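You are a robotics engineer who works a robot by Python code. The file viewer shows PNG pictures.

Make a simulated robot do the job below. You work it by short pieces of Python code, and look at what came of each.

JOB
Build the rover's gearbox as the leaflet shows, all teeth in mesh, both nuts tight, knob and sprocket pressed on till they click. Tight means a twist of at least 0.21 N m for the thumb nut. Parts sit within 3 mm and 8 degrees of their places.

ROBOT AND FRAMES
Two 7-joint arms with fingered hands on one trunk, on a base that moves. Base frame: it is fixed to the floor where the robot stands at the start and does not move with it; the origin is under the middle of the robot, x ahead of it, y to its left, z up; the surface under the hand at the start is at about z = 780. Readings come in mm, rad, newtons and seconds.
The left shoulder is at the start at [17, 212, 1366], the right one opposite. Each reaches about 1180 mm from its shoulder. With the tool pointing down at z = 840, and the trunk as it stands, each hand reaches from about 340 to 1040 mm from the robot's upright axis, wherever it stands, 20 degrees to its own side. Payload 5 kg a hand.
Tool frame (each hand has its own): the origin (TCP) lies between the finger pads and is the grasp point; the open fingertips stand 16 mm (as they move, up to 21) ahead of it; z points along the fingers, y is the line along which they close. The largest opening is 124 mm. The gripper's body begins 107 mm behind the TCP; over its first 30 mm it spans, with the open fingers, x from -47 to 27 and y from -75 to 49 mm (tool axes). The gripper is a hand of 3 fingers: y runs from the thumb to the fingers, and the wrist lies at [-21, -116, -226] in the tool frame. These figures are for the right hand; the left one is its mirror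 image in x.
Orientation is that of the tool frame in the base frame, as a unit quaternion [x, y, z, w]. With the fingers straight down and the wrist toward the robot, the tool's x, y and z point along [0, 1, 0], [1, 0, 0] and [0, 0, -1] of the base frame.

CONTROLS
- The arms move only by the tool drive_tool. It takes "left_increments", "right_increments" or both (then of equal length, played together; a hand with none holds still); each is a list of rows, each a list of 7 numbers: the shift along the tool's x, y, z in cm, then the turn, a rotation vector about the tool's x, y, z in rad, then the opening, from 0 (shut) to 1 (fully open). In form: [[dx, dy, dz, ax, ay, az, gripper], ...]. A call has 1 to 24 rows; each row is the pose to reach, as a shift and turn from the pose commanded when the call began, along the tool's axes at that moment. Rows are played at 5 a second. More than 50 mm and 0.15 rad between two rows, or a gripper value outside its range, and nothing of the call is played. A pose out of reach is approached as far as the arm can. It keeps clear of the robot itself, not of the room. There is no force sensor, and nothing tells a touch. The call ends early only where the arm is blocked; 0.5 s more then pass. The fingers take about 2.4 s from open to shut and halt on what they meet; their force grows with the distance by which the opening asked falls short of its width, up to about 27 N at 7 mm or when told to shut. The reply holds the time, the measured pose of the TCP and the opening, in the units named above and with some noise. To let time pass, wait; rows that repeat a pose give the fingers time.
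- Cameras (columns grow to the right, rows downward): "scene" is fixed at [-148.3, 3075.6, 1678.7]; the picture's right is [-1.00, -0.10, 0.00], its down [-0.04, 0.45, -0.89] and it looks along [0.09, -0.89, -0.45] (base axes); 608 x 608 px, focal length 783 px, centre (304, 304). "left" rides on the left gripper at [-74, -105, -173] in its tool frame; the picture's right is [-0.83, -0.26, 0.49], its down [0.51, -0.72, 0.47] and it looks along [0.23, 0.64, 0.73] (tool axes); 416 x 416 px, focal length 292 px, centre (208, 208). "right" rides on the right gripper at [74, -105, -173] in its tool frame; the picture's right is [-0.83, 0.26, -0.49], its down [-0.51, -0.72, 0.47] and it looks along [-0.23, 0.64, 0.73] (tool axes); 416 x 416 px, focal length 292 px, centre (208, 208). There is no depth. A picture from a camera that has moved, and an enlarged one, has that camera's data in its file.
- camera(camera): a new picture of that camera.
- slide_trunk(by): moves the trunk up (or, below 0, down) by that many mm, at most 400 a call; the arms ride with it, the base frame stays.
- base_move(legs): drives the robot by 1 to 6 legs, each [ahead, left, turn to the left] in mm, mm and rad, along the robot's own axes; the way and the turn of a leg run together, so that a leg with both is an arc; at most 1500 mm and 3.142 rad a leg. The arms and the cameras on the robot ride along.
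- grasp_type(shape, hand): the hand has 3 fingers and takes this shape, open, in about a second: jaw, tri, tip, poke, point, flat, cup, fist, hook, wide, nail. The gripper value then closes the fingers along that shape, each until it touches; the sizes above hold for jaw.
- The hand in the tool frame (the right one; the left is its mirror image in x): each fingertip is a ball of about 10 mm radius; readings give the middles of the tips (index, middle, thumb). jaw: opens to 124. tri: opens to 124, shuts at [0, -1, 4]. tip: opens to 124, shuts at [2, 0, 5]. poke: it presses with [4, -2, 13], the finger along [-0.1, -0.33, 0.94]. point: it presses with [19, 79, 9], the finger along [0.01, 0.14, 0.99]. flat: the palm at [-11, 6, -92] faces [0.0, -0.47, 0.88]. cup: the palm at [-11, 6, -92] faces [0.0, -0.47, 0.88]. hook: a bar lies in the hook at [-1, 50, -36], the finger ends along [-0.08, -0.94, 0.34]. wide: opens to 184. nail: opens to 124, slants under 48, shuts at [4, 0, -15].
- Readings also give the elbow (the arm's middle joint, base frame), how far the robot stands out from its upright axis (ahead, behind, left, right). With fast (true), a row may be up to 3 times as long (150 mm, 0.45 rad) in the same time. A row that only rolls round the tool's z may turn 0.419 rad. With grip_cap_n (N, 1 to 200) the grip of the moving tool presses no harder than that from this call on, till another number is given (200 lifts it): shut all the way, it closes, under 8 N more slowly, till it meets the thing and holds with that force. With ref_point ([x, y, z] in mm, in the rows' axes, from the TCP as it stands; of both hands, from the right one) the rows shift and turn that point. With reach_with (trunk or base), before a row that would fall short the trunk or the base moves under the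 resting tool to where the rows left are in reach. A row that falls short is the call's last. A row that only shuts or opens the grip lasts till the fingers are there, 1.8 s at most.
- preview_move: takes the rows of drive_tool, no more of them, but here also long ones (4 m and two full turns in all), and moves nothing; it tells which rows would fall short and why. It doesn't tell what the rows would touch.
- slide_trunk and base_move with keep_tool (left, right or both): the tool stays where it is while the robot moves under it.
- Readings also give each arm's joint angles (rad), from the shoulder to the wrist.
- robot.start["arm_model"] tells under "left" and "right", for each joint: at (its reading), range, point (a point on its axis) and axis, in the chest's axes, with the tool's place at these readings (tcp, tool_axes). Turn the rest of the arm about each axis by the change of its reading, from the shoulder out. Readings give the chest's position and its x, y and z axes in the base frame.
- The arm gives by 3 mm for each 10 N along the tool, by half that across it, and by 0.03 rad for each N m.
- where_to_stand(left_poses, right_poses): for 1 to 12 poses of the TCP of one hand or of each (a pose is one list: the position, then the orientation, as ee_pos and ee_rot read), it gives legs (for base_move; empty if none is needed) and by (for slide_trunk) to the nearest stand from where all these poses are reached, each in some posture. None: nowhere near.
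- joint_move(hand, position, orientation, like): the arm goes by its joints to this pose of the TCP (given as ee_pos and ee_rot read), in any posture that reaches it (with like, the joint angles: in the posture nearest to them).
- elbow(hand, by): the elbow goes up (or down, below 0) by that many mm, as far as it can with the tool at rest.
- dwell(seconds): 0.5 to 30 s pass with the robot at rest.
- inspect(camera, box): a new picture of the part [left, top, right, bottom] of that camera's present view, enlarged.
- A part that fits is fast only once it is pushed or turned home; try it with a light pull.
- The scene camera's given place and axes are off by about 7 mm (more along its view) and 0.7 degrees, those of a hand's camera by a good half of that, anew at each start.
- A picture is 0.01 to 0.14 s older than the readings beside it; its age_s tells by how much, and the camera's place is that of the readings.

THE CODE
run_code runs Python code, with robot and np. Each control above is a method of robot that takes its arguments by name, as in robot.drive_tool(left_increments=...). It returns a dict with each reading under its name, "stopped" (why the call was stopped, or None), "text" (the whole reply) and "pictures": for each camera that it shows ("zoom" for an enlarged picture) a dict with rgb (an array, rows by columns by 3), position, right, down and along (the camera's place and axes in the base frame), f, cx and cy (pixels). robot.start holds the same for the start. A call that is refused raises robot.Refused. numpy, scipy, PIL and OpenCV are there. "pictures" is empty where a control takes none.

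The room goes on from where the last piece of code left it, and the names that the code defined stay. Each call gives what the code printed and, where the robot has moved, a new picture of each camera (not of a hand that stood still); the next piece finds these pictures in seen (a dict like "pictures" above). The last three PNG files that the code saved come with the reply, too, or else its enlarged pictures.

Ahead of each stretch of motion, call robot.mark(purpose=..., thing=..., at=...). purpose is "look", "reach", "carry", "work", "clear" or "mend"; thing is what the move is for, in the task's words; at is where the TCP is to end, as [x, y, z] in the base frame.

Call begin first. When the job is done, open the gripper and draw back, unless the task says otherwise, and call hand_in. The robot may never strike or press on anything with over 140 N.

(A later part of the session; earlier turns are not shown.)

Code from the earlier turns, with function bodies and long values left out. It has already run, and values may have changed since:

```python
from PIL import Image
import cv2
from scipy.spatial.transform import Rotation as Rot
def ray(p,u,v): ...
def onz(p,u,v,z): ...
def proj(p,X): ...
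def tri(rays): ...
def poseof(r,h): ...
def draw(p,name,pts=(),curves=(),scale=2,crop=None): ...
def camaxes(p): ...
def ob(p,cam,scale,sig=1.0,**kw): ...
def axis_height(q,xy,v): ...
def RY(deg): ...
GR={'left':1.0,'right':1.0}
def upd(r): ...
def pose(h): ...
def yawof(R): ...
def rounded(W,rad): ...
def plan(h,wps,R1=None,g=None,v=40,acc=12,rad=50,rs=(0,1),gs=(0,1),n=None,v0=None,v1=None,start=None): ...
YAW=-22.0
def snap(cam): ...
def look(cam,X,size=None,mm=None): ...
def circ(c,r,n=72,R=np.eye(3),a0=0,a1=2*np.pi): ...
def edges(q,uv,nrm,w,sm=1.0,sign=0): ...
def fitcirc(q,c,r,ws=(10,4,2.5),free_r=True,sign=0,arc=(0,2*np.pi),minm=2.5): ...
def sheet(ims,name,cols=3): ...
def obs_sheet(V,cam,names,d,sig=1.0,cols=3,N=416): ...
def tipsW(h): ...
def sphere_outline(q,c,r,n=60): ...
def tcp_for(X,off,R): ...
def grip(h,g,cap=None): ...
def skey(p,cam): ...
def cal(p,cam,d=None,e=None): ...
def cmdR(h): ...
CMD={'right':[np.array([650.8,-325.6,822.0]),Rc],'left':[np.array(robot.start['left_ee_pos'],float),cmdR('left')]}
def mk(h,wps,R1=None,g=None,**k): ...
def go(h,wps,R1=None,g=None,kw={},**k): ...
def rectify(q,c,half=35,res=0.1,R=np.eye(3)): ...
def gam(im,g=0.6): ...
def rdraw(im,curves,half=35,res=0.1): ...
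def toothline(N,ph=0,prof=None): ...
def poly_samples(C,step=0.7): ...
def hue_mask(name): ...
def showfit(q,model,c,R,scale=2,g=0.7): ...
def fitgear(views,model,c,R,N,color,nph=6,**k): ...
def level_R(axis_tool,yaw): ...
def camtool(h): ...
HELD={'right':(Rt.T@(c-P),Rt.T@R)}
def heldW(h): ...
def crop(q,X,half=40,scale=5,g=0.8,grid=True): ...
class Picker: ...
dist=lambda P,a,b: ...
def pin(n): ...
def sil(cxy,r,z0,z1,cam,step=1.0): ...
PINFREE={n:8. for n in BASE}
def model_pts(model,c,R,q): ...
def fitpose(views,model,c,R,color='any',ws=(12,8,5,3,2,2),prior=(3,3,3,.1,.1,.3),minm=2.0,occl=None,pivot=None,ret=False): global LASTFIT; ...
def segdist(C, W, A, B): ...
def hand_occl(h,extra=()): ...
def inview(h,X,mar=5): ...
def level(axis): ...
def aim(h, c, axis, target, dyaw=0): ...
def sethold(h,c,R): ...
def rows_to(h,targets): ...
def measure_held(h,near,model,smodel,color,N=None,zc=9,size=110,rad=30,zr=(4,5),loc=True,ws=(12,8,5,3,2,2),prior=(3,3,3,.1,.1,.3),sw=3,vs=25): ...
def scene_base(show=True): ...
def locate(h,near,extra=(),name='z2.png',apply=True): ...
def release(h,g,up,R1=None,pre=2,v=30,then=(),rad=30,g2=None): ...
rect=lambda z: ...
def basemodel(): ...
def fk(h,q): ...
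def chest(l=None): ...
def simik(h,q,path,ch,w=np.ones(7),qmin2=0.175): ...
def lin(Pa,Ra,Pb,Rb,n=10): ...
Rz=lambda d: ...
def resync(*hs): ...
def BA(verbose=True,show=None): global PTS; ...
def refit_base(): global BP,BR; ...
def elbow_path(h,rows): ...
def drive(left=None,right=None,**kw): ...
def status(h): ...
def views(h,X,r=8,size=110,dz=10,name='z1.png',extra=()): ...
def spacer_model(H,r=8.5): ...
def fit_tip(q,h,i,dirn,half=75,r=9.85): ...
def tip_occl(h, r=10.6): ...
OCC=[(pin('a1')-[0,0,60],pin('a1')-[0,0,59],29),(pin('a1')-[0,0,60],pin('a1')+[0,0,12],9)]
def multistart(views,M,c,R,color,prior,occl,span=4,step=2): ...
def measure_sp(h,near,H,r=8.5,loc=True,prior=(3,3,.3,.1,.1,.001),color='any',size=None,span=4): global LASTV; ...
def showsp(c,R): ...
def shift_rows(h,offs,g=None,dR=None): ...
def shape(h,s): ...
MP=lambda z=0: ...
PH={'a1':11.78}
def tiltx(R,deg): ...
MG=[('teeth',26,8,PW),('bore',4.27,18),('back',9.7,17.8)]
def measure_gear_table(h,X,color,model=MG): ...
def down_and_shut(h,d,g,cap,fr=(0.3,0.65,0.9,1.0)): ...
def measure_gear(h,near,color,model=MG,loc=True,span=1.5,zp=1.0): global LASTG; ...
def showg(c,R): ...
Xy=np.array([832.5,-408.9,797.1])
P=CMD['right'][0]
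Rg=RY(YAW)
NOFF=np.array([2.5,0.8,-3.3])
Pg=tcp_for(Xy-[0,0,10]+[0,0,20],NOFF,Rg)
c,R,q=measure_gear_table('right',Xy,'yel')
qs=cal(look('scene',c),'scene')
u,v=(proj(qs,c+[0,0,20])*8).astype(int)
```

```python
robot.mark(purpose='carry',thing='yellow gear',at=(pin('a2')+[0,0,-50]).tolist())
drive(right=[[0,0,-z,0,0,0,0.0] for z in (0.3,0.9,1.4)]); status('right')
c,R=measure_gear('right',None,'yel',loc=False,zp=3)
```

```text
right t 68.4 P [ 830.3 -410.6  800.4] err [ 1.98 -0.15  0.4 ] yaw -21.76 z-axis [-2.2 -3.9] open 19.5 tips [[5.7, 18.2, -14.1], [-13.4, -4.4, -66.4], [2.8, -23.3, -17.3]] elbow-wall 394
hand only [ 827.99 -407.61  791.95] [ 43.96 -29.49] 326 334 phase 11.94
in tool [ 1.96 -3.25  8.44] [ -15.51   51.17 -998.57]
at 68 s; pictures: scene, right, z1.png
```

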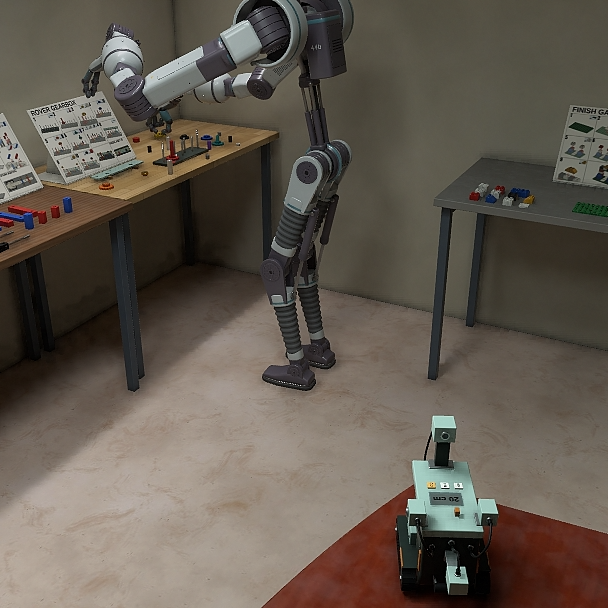

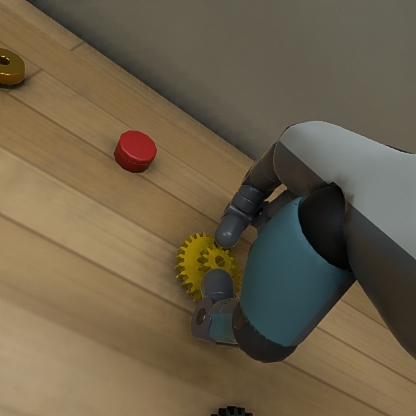

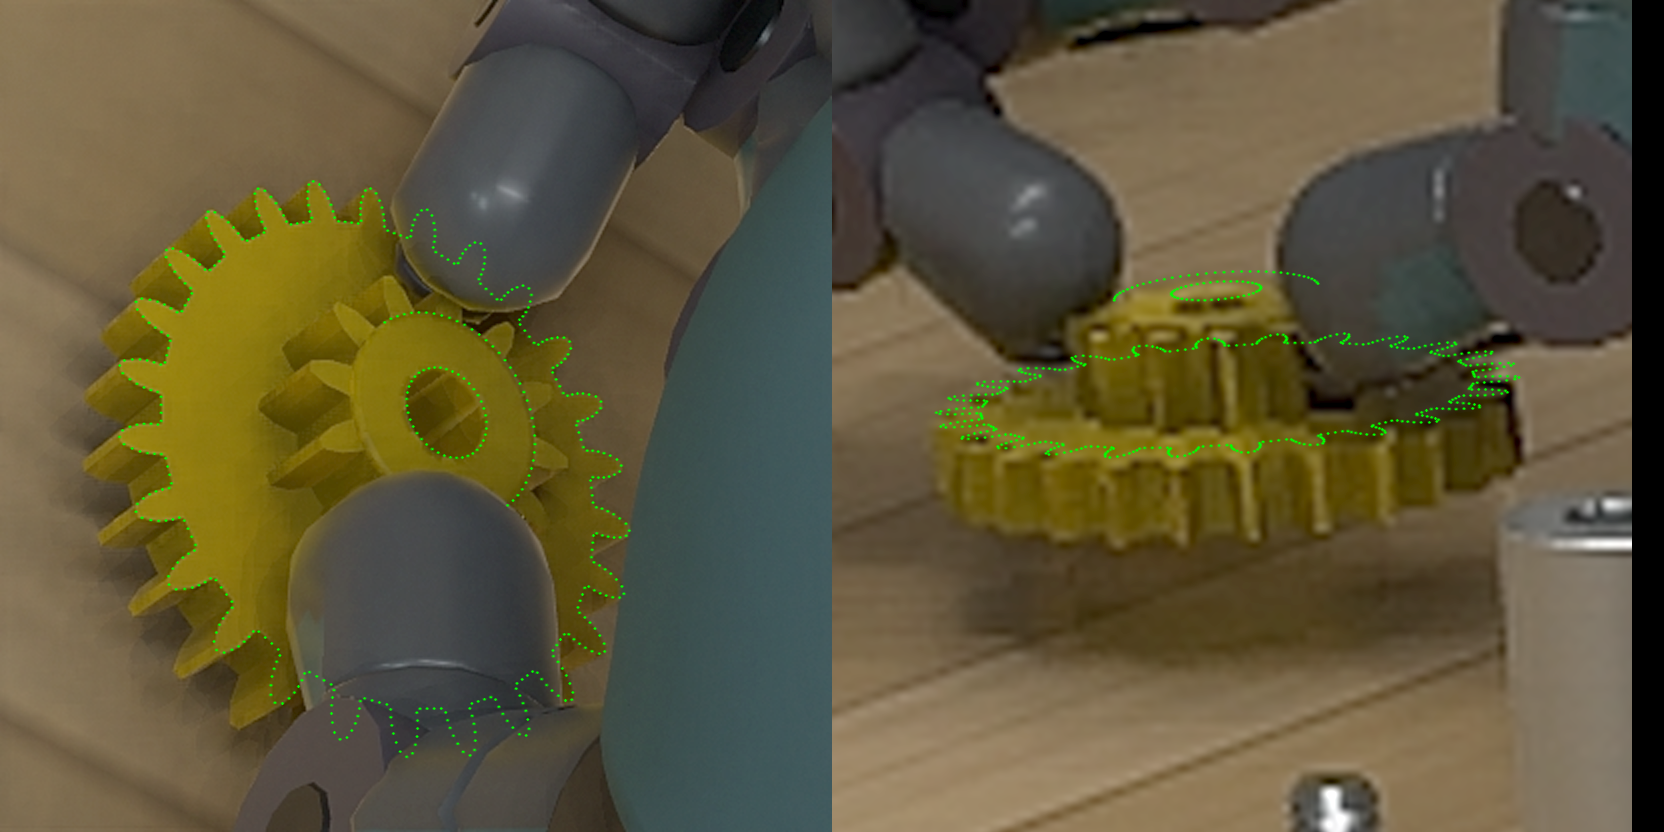

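```python
def mesh_phase(prev,this,php):
    d=pin(this)-pin(prev); a=np.degrees(np.arctan2(d[1],d[0]))
    dp=(php+15-a+15)%30-15            # gap centre of the pinion off the line of centres
    return (a+180-dp*12/26)%(360/26)
def wrap(a,p): return (a+p/2)%p-p/2
def phase(R): return np.degrees(np.arctan2(R[1,0]-R[0,1],R[0,0]+R[1,1]))
want=mesh_phase('a1','a2',PH['a1']); dy=wrap(want-phase(R),360/26); print(want,dy)
HELD['right']=(HELD['right'][0]+[-0.5,0.7,1.1],HELD['right'][1]); c,R=heldW('right')
def carry_pose(h,axis_tool,yaw,target,bias=(1.0,0.3,-0.6)):
    Rg=level_R(axis_tool,yaw); return tcp_for(np.array(target)-bias,HELD[h][0],Rg),Rg
Pg,Rg=carry_pose('right',HELD['right'][1][:,2],yawof(pose('right')[1])+dy,pin('a2')+[0,-2,6]); P=CMD['right'][0]
go('right',[(P[0],P[1],900),(Pg[0],Pg[1],905),Pg],Rg,v=34,acc=7,rad=45,rs=(0.1,0.8))
c,R=measure_gear('right','a2','yel',zp=2)
```

```text
8.070604410731363 -3.8368983870625115
right t 72.6 P [677.5 -71.  873.6] err [ 0.24  0.76 -0.9 ] yaw -25.39 z-axis [ 40.7 -38.2] open 18.0 tips [[5.7, 18.2, -14.1], [-13.4, -4.4, -66.4], [3.4, -23.3, -16.1]] elbow-wall 379
base seen off by [ 0.05 -0.2  -0.38] [-0.11  2.21  0.03] 431 471
tool vs command [ 0.16  0.96 -0.52] [-2.08 -3.32  3.1 ]
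hand only [-0.41 -0.64  7.39] [-15.97 -13.36] 333 346 phase 6.94
in tool [ 2.27 -2.42  8.22] [ -34.87   46.37 -998.32]
at 73 s; pictures: scene, right, z1.png
```

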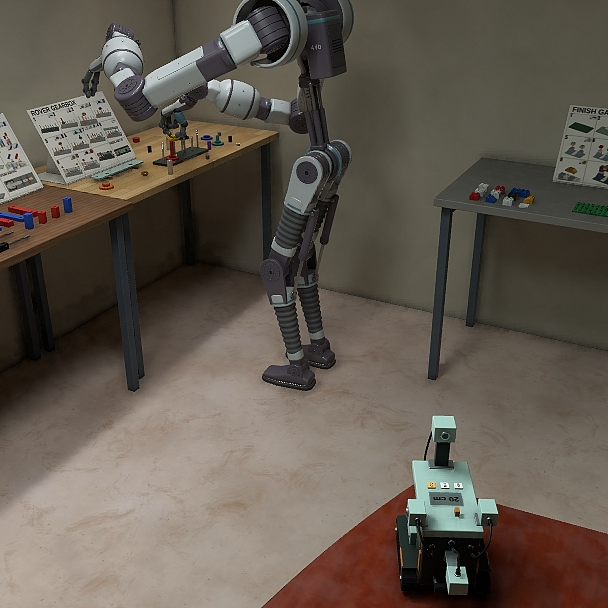

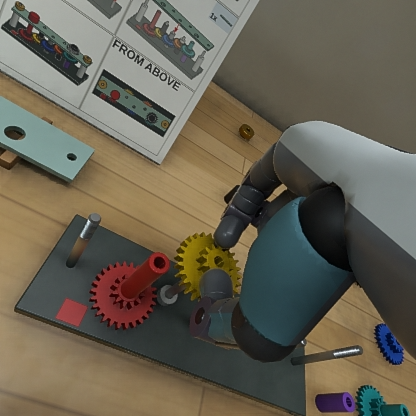

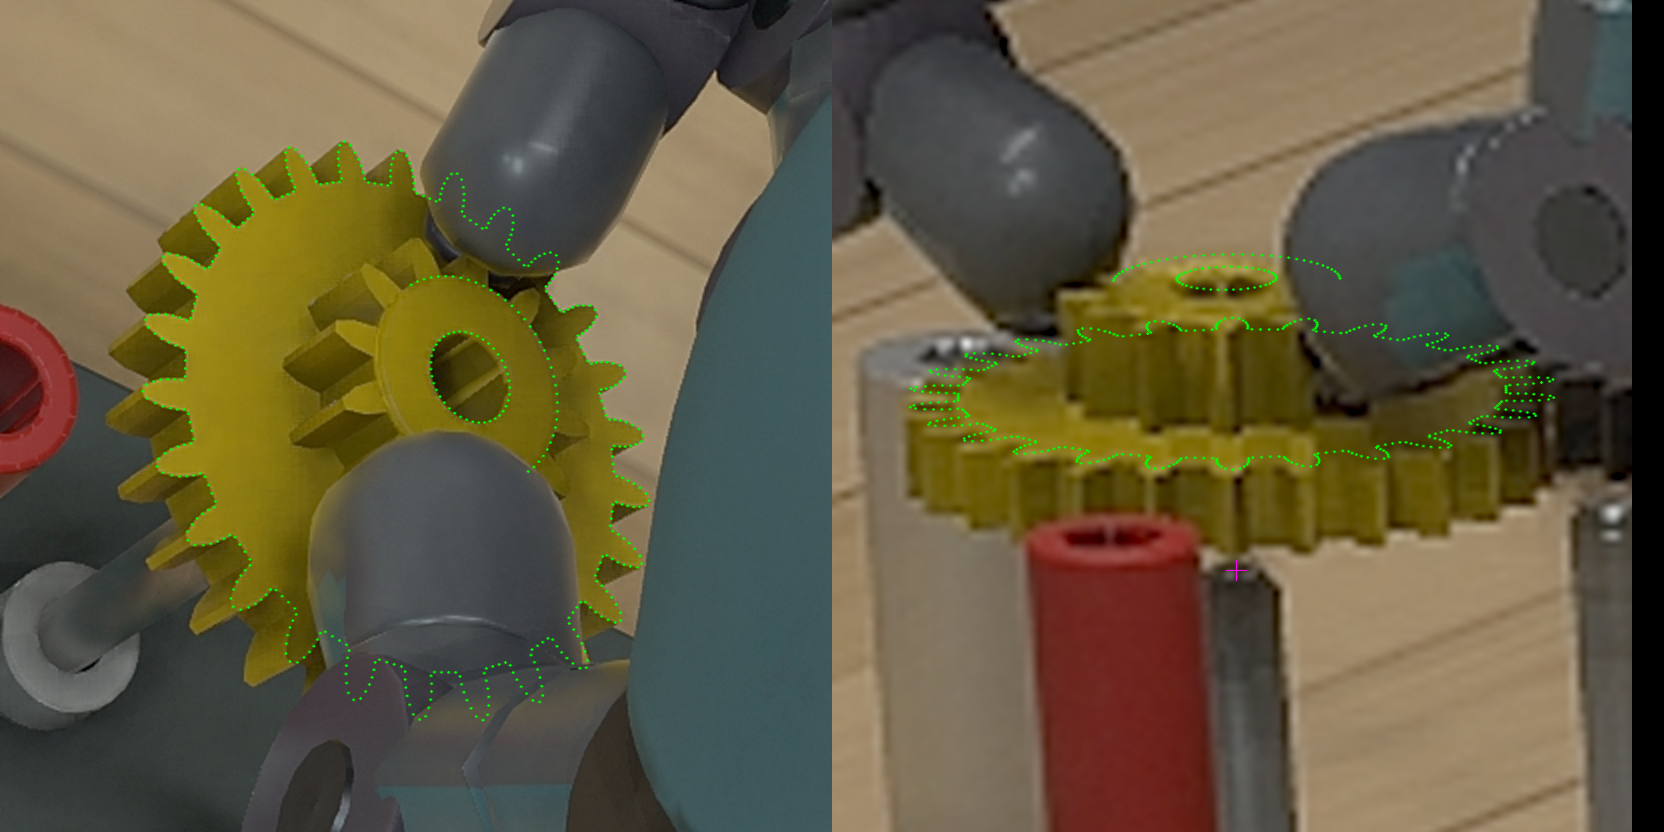

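```python
def pinion_phase(h,n,z0,color,name='z3.png'):
    c=pin(n).copy(); c[2]=z0; q=cal(look(h,c+[0,0,15]),h)
    cr,Rr,k,m=fitgear([q],MP(),c,np.eye(3),12,color,nph=8,ws=(5,3,2,2),prior=(.5,.5,.3,.003,.003,.3),occl=hand_occl(h))
    print(n,'pinion',cr-c,k,m,'phase %.2f'%(phase(Rr)%30))
    if name: Image.fromarray(showfit(q,MP(),cr,Rr,1.5)).save(name)
    return phase(Rr)%30
PH['a1']=pinion_phase('right','a1',793.7,'red',None)
d=np.array([0.15,0.8,0])
drive(right=shift_rows('right',[d+[0,0,z] for z in(-3,-6,-8.5,-11.5,-16)])); status('right')
c,R=measure_gear('right','a2','yel',zp=2)
```

```text
a1 pinion [-0.07  0.42 -0.03] 84 113 phase 11.09
right t 73.9 P [679.3 -70.  857.3] err [ 1.89  0.96 -1.2 ] yaw -25.39 z-axis [ 40.7 -38.2] open 18.1 tips [[5.7, 18.2, -14.1], [-12.9, -3.9, -65.1], [3.4, -23.3, -16.1]] elbow-wall 379
base seen off by [ 0.6  -0.59  0.33] [ 0.09 -0.62 -1.11] 415 432
tool vs command [ 1.3   1.56 -1.53] [-2.28 -0.49  4.24]
hand only [-0.01  0.72 -8.31] [ -7.67 -26.93] 321 337 phase 7.19
in tool [ 1.84 -3.11  6.87] [ -44.97   57.15 -997.35]
at 74 s; pictures: scene, right, z1.png
```

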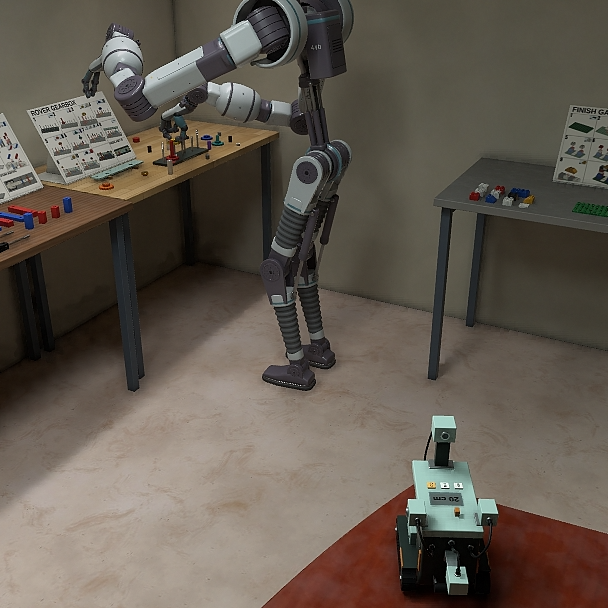

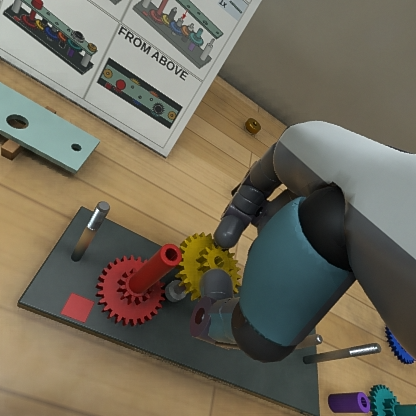

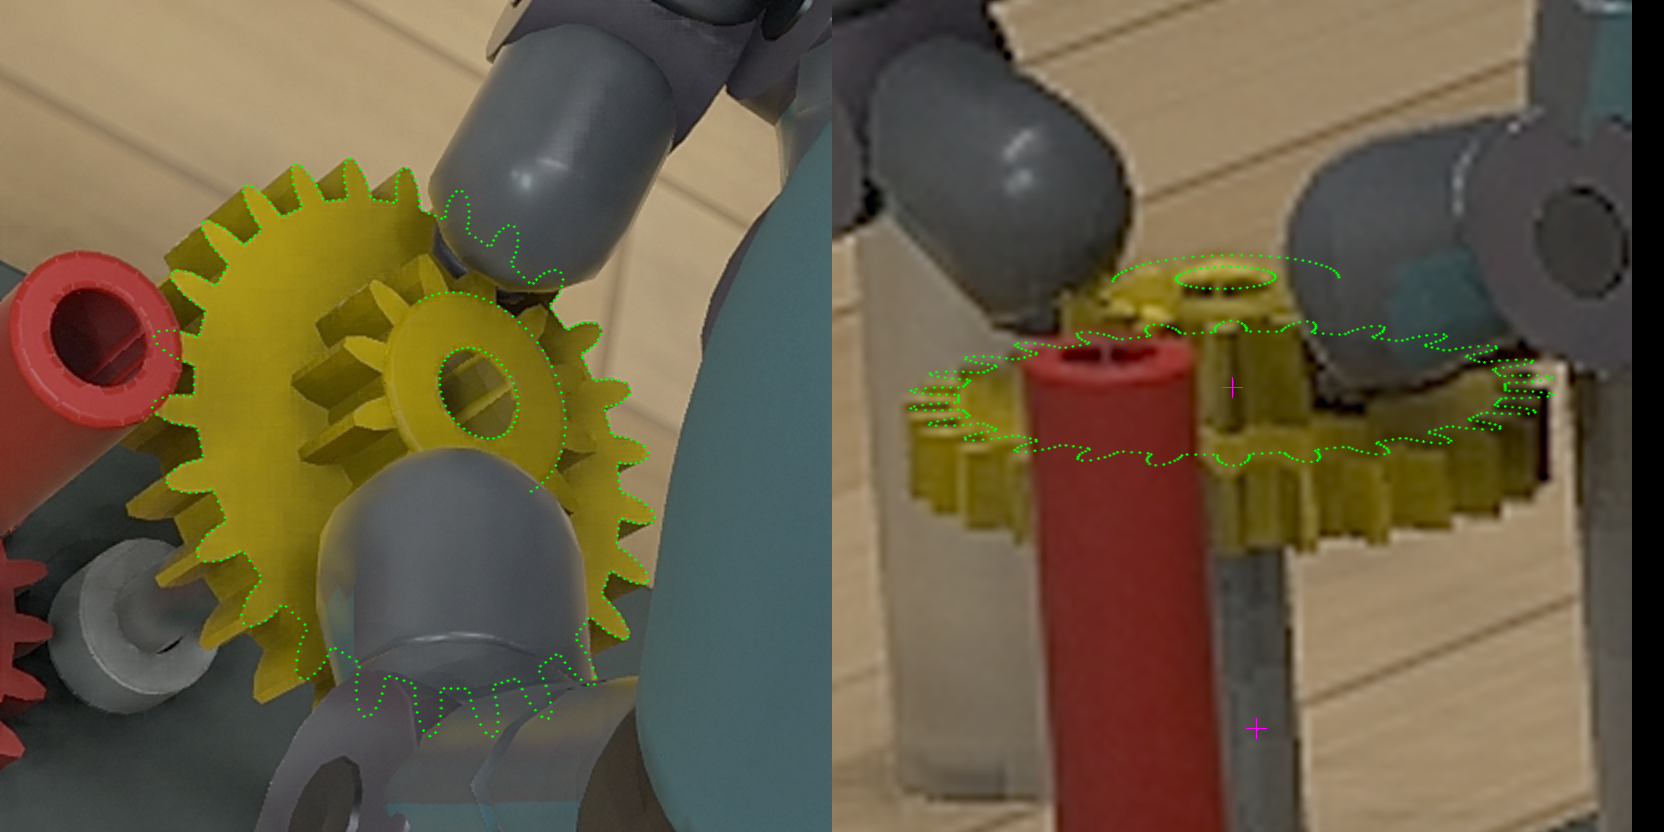

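```python
def slide_rows(h,c,dz,dyaw=0,tilt=(0,0),dxy=(0,0),steps=None):
    P,R=CMD[h]; T=[]
    steps=steps or [0.1,0.3,0.52,0.7,0.82,0.92,1.0]
    for f in steps:
        k=min(1,f/0.55); D=Rot.from_euler('z',dyaw*k,degrees=True).as_matrix()@Rot.from_rotvec(R@np.r_[tilt,0]*k).as_matrix()
        T.append((c+D@(P-c)+np.r_[np.array(dxy)*k,dz*f],D@R,None))
    return rows_to(h,T)
Rtest=Rot.from_rotvec(CMD['right'][1]@[0,0.018,0]).as_matrix()@CMD['right'][1]; print(CMD['right'][1][2],Rtest[2])
dy=wrap(mesh_phase('a1','a2',11.4)-phase(R),360/26); print(dy)
ty=0.018 if Rtest[2,0]>CMD['right'][1][2,0] else -0.018
drive(right=slide_rows('right',c+[0,0,14],-47.0,dy,(0,ty))); status('right')
c,R=measure_gear('right','a2','yel',zp=2)
```

```text
[-0.02  0.05 -1.  ] [ 0.    0.05 -1.  ]
1.0504699969316995
right t 75.8 P [678.5 -69.9 810.9] err [ 0.97  0.96 -0.53] yaw -24.75 z-axis [ 51.7 -21.5] open 18.6 tips [[5.7, 18.2, -14.1], [-12.9, -3.9, -65.1], [3.4, -23.3, -16.1]] elbow-wall 378
base seen off by [-0.11  0.64 -0.27] [1.43 1.91 0.28] 297 322
tool vs command [ 1.17  0.26 -0.25] [-3.71 -6.15 -4.27]
hand only [  0.01   0.46 -55.38] [-0.24  1.82] 198 210 phase 8.08
in tool [ 2.6  -3.58  8.15] [   3.21   57.32 -998.35]
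at 76 s; pictures: scene, right, z1.png
```

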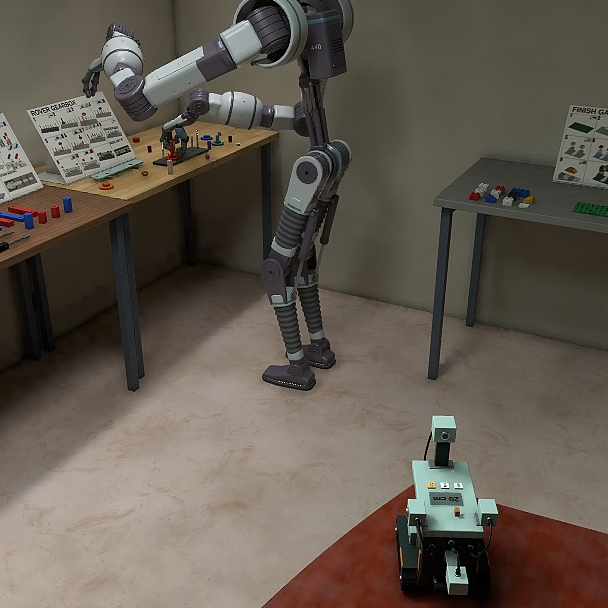

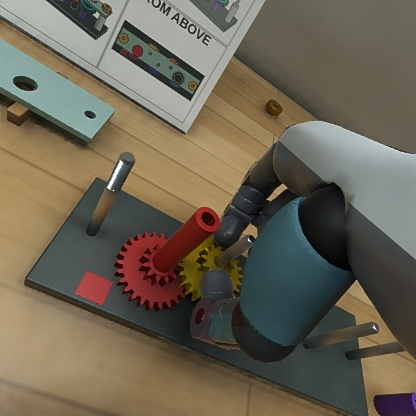

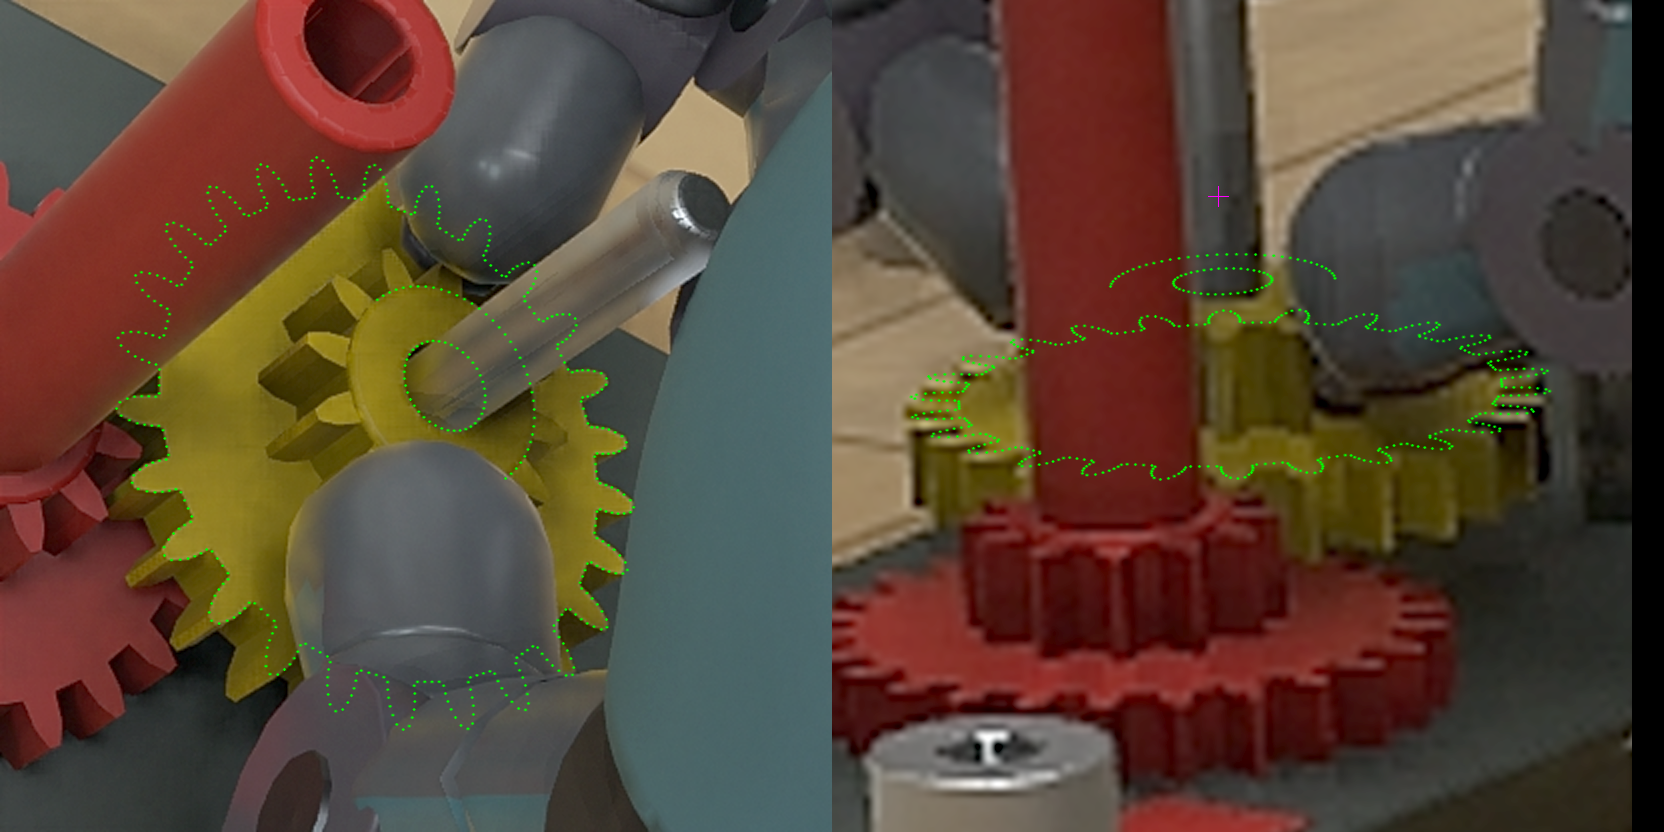

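```python
PH['a2w']=phase(R)
BIAS={'right':np.array([1.0,0.5,-0.7]),'left':np.zeros(3)}
NOFF=np.array([2.2,0.3,-3.3])
def pregrasp(h,X,above=5,yaw=YAW):
    Rg=RY(yaw); o=NOFF*[1 if h=='right' else -1,1,1]
    return tcp_for(np.array(X)+[0,0,above]-BIAS[h],o,Rg),Rg
def leave_and_reach(h,thing_left,thing,g_open,Pg,Rg,g_next,ztravel=890,via=(),v=36,pre=1,gmid=None):
    P,R=CMD[h]
    robot.mark(purpose='clear',thing=thing_left,at=[P[0],P[1],ztravel])
    rows=[[0,0,0,0,0,0,g_open]]*pre; GR[h]=g_open
    W=[(P[0],P[1],ztravel+8)]+list(via)+[(Pg[0],Pg[1],ztravel+8 if not via else max(via[-1][2]-25,Pg[2]+40)),Pg]
    L=np.linalg.norm(np.diff(np.vstack([P]+W),axis=0),axis=1); f0=(L[0]*0.9)/L.sum()
    rows+=plan(h,W,Rg,g_next,start=CMD[h],v=v,acc=10,rad=28,rs=(f0,0.85),gs=(f0,0.8))
    robot.mark(purpose='reach',thing=thing,at=[float(a) for a in Pg])
    assert len(rows)<=24,len(rows)
    drive(**{h:rows}); status(h)
def measure_sp_table(h,X,H,r=8.5,color='any'):
    M=spacer_model(H,r); snap(h); c=np.array(X,float)-[0,0,H]; q=cal(look(h,c+[0,0,H*0.6+4],size=int(85+H*0.7)),h)
    c,R,n,m=multistart([q],M,c,np.eye(3),color,(3,3,.05,.002,.002,.001),tip_occl(h,9.5),span=2)
    P,Rt=camtool(h); t=Rt.T@(c+[0,0,H]-P); print(c,n,m,'top in tool',t)
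    a,b=fit_tip(q,h,0,[0,-1,0.6]),fit_tip(q,h,2,[0,1,0.3],r=10.6); print('tips',a,b)
    sheet([showfit(q,M,c,R,2)],'z1.png'); return c,R,t,(a[0]+b[0])/2
Pg,Rg=pregrasp('right',PTS['gr1'])
leave_and_reach('right','yellow gear','grey spacer',0.3,Pg,Rg,0.22)
c,R,t,mid=measure_sp_table('right',PTS['gr1'],18)
```

```text
right t 79.9 P [ 545.1 -102.4  799.6] err [ 1.56 -0.07  0.11] yaw -22.02 z-axis [-2.8  0.5] open 27.1 tips [[3.9, 24.4, -13.7], [-12.1, -3.4, -57.0], [3.2, -24.2, -16.8]] elbow-wall 292
[545.76 -98.21 779.09] 104 107 top in tool [ 4.14 -0.95  2.51]
tips (array([  4.64,  23.5 , -13.7 ]), np.float64(0.9736842105263158)) (array([  3.87, -24.65, -16.8 ]), np.float64(0.8125))
at 80 s; pictures: scene, right, z1.png
```

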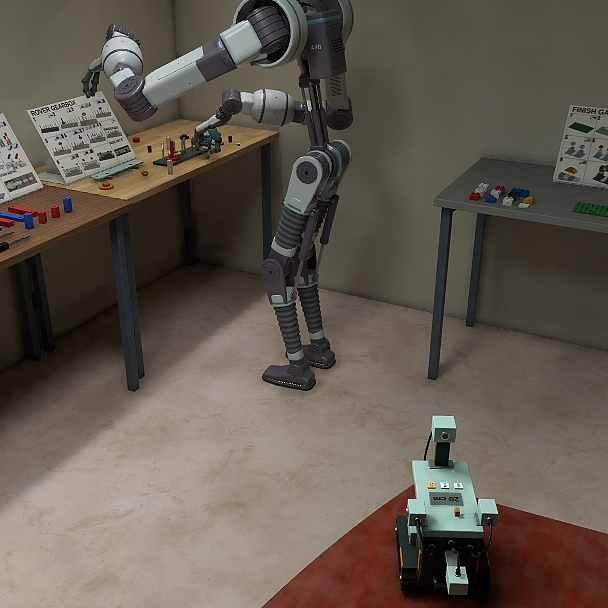

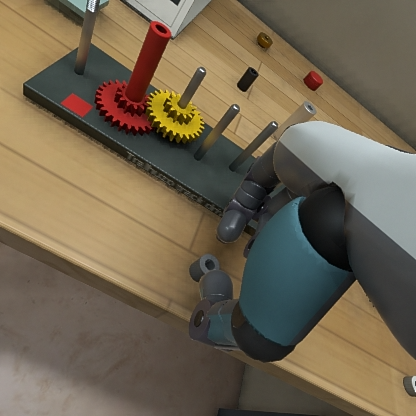

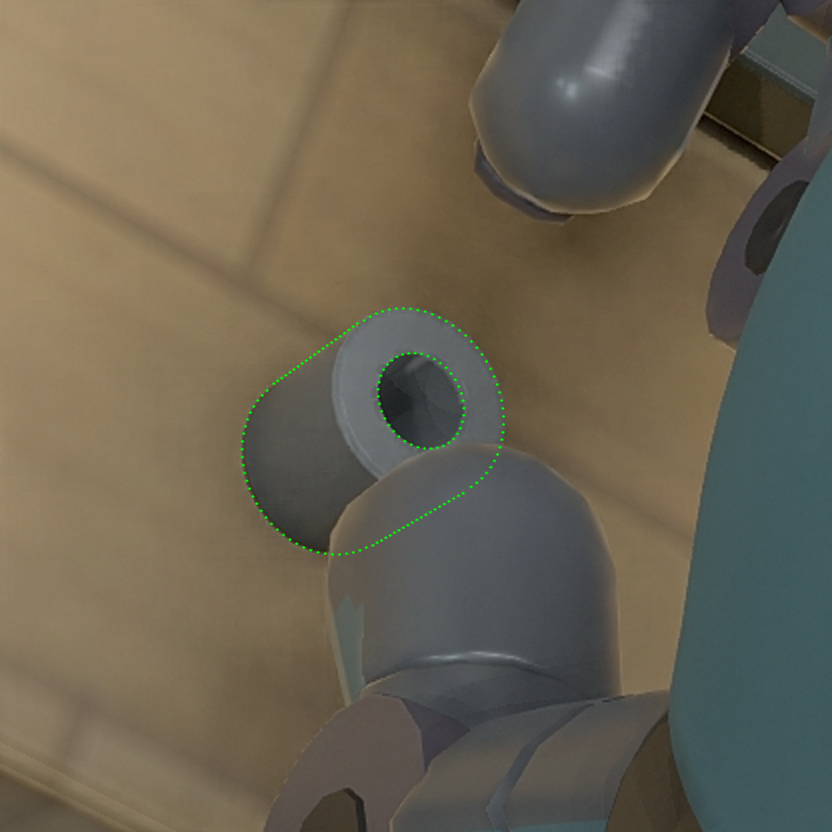

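```python
pm=look('right',(pin('a1')+pin('a2'))/2-[0,0,50],size=100); Image.fromarray(gam(draw(pm,None,scale=2),.7)).save('z2.png')
down_and_shut('right',[0.7,-0.8,21.5],0.22,5)
c,R,t,mid=measure_sp_table('right',PTS['gr1']+[0,1.5,0],18); sethold('right',c,R)
```

```text
right t 82.4 P [ 544.7 -101.2  777.4] err [ 1.64  0.18 -0.59] yaw -22.02 z-axis [-2.8  0.5] open 8.9 tips [[5.5, 12.9, -14.3], [-12.5, -5.4, -62.0], [3.3, -18.6, -17.8]] elbow-wall 296
[543.93 -98.   779.09] 81 89 top in tool [  2.66  -1.97 -19.69]
tips (array([  5.83,  13.48, -14.3 ]), np.float64(0.7222222222222222)) (array([  1.95, -19.53, -17.8 ]), np.float64(0.8571428571428571))
in tool [ 2.67 -1.92 -1.69] [   -0.38    -2.72 -1000.  ]
at 82 s; pictures: scene, right, z2.png, z1.png
```

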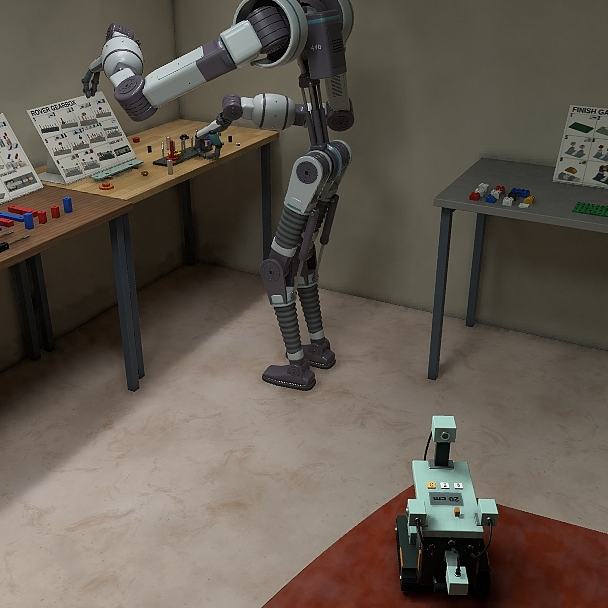

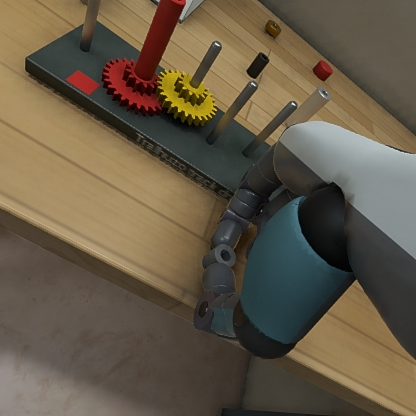

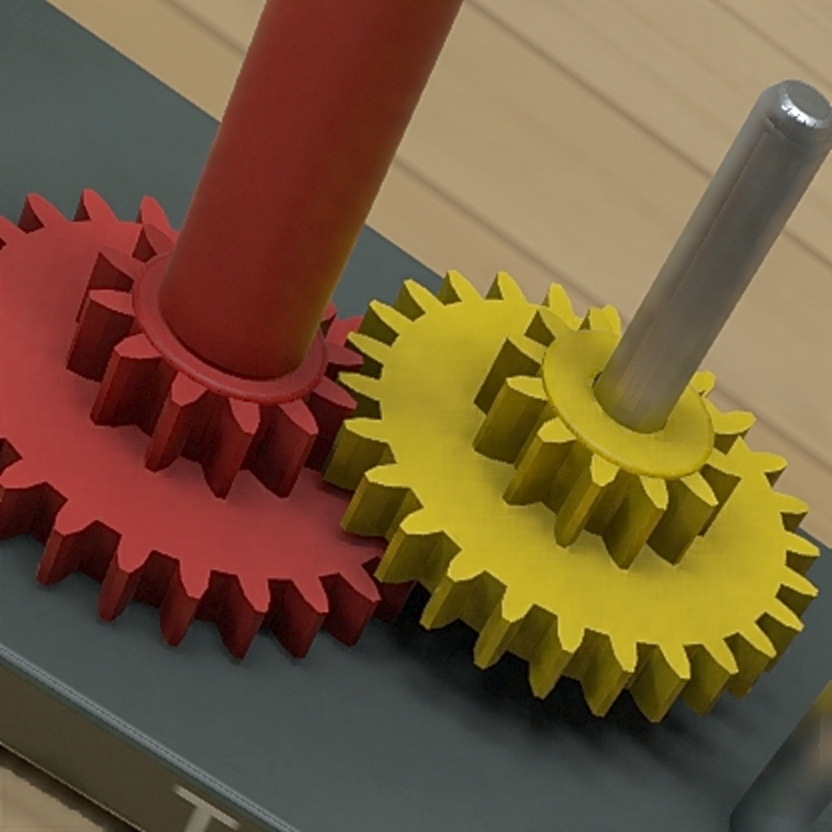

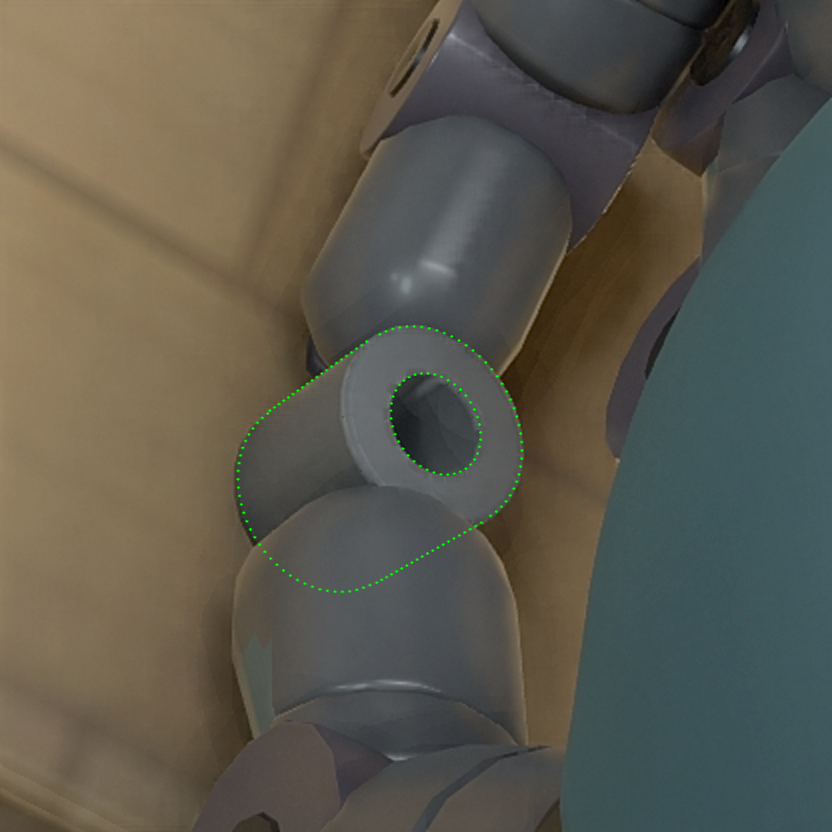

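```python
PINFREE['a2']=30
OCC+= [(pin('a2')-[0,0,52],pin('a2')-[0,0,51],29)]
def carry_sp(h,thing,near,hover=6,ztravel=885,yaw=YAW,dxy=(0,0),v=36,via=()):
    robot.mark(purpose='carry',thing=thing,at=(pin(near)-[0,0,20]).tolist())
    Pg,Rg=carry_pose(h,HELD[h][1][:,2],yaw,pin(near)+np.r_[dxy,hover],BIAS[h]); P=CMD[h][0]; zt=ztravel+HELD[h][0][2]+8
    go(h,[(P[0],P[1],zt)]+list(via)+[(Pg[0],Pg[1],max(zt,Pg[2]+20)),Pg],Rg,v=v,acc=8,rad=28,rs=(0.15,0.8))
carry_sp('right','grey spacer','a3')
c,R=measure_sp('right','a3',18)
```

```text
right t 85.1 P [650.6 -98.3 862.9] err [ 0.71  0.7  -0.33] yaw -21.86 z-axis [-3.9  2.2] open 8.6 tips [[5.5, 12.9, -14.3], [-12.6, -3.4, -67.7], [3.4, -17.5, -15.4]] elbow-wall 347
base seen off by [0.92 0.35 0.37] [ 0.51  0.19 -0.43] 499 510
tool vs command [-0.21  0.35 -0.7 ] [1.03 1.04 2.93]
hand only [0.47 1.31 6.15] [ 26.98 -31.29] 77 90
in tool [ 4.66 -0.9  -1.84] [ -18.83   32.61 -999.29]
at 85 s; pictures: scene, right, z1.png
```

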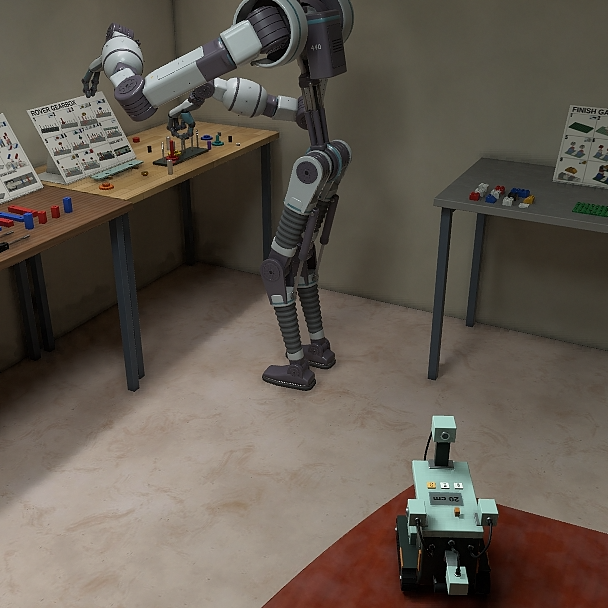

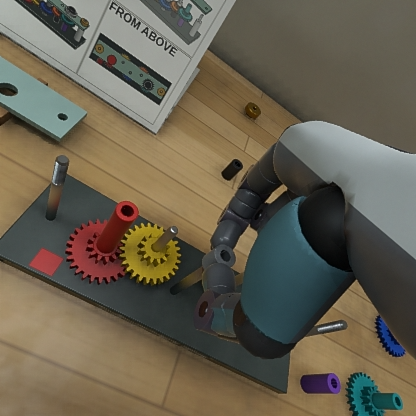

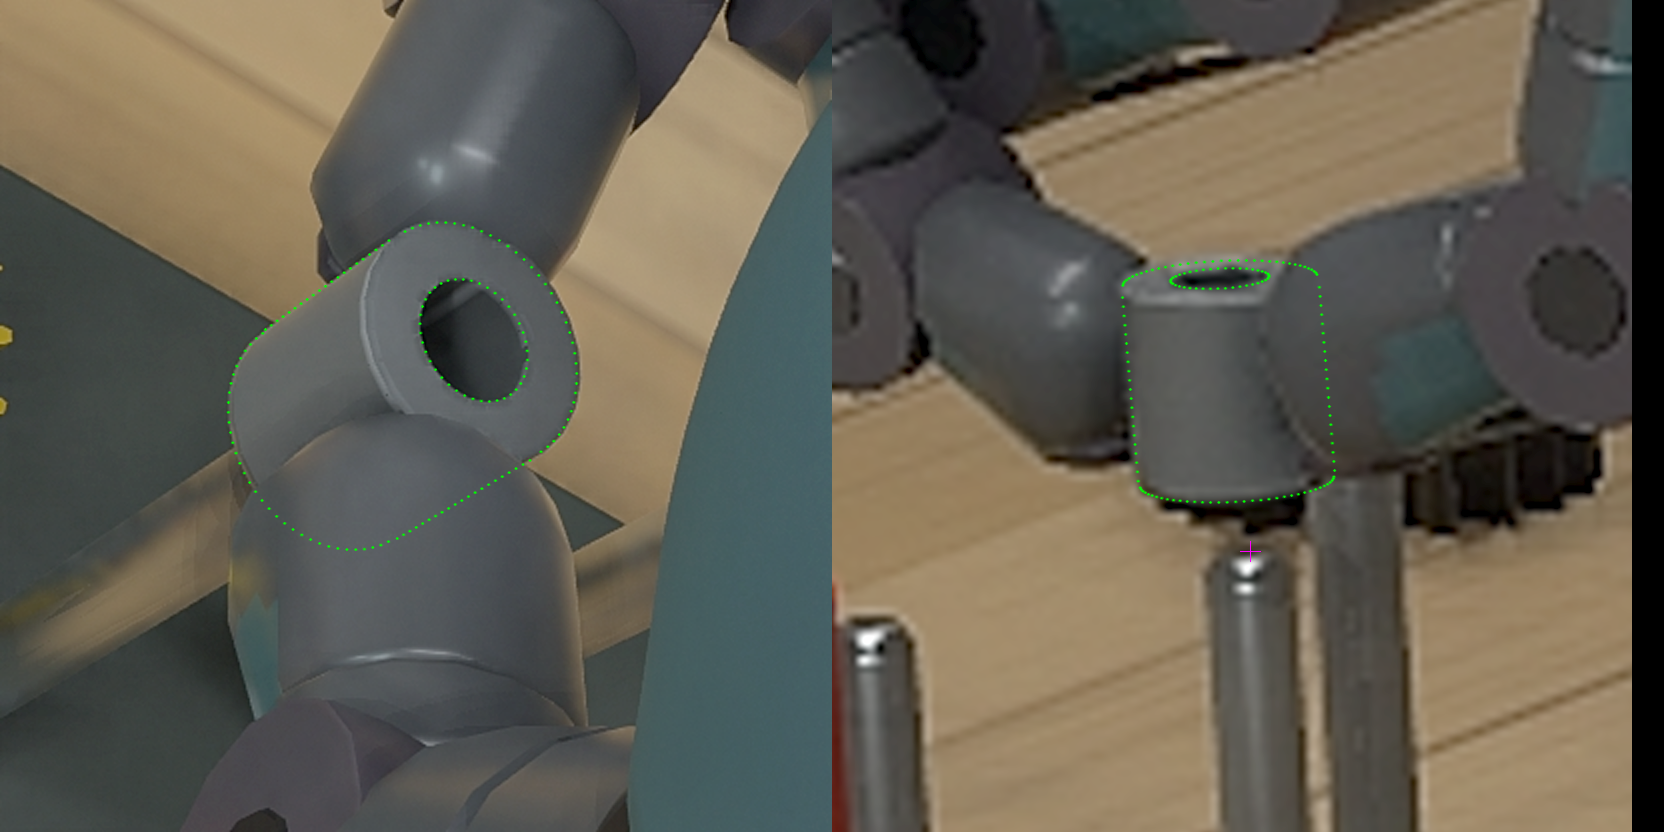

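```python
PH['a2']=pinion_phase('right','a2',802.4,'yel','z3.png')
def start_on(h,c,near,depth=8,gain=0.85):
    d=c-pin(near); zs=[-(d[2]-3),-(d[2]-0.5),-(d[2]+2),-(d[2]+4.5),-(d[2]+depth)]
    drive(**{h:shift_rows(h,[[-gain*d[0],-gain*d[1],z] for z in zs])}); status(h)
start_on('right',c,'a3')
c,R=measure_sp('right','a3',18,span=2)
```

```text
a2 pinion [ 0.26 -0.01  0.11] 106 159 phase 15.54
right t 86.5 P [650.8 -99.5 847.8] err [ 1.31  0.61 -1.28] yaw -22.02 z-axis [-2.8  0.5] open 8.8 tips [[5.5, 12.9, -14.3], [-12.6, -3.4, -67.7], [2.5, -17.7, -17.1]] elbow-wall 345
base seen off by [ 0.67 -0.07  0.53] [2.9  0.36 0.3 ] 368 391
tool vs command [ 0.65  0.65 -1.8 ] [-3.03 -0.24 -0.58]
hand only [-0.05 -0.3  -9.04] [ 74.06 -71.62] 75 89
in tool [ 3.55 -1.51 -1.91] [ -41.69   94.17 -994.68]
at 87 s; pictures: scene, right, z3.png, z1.png
```

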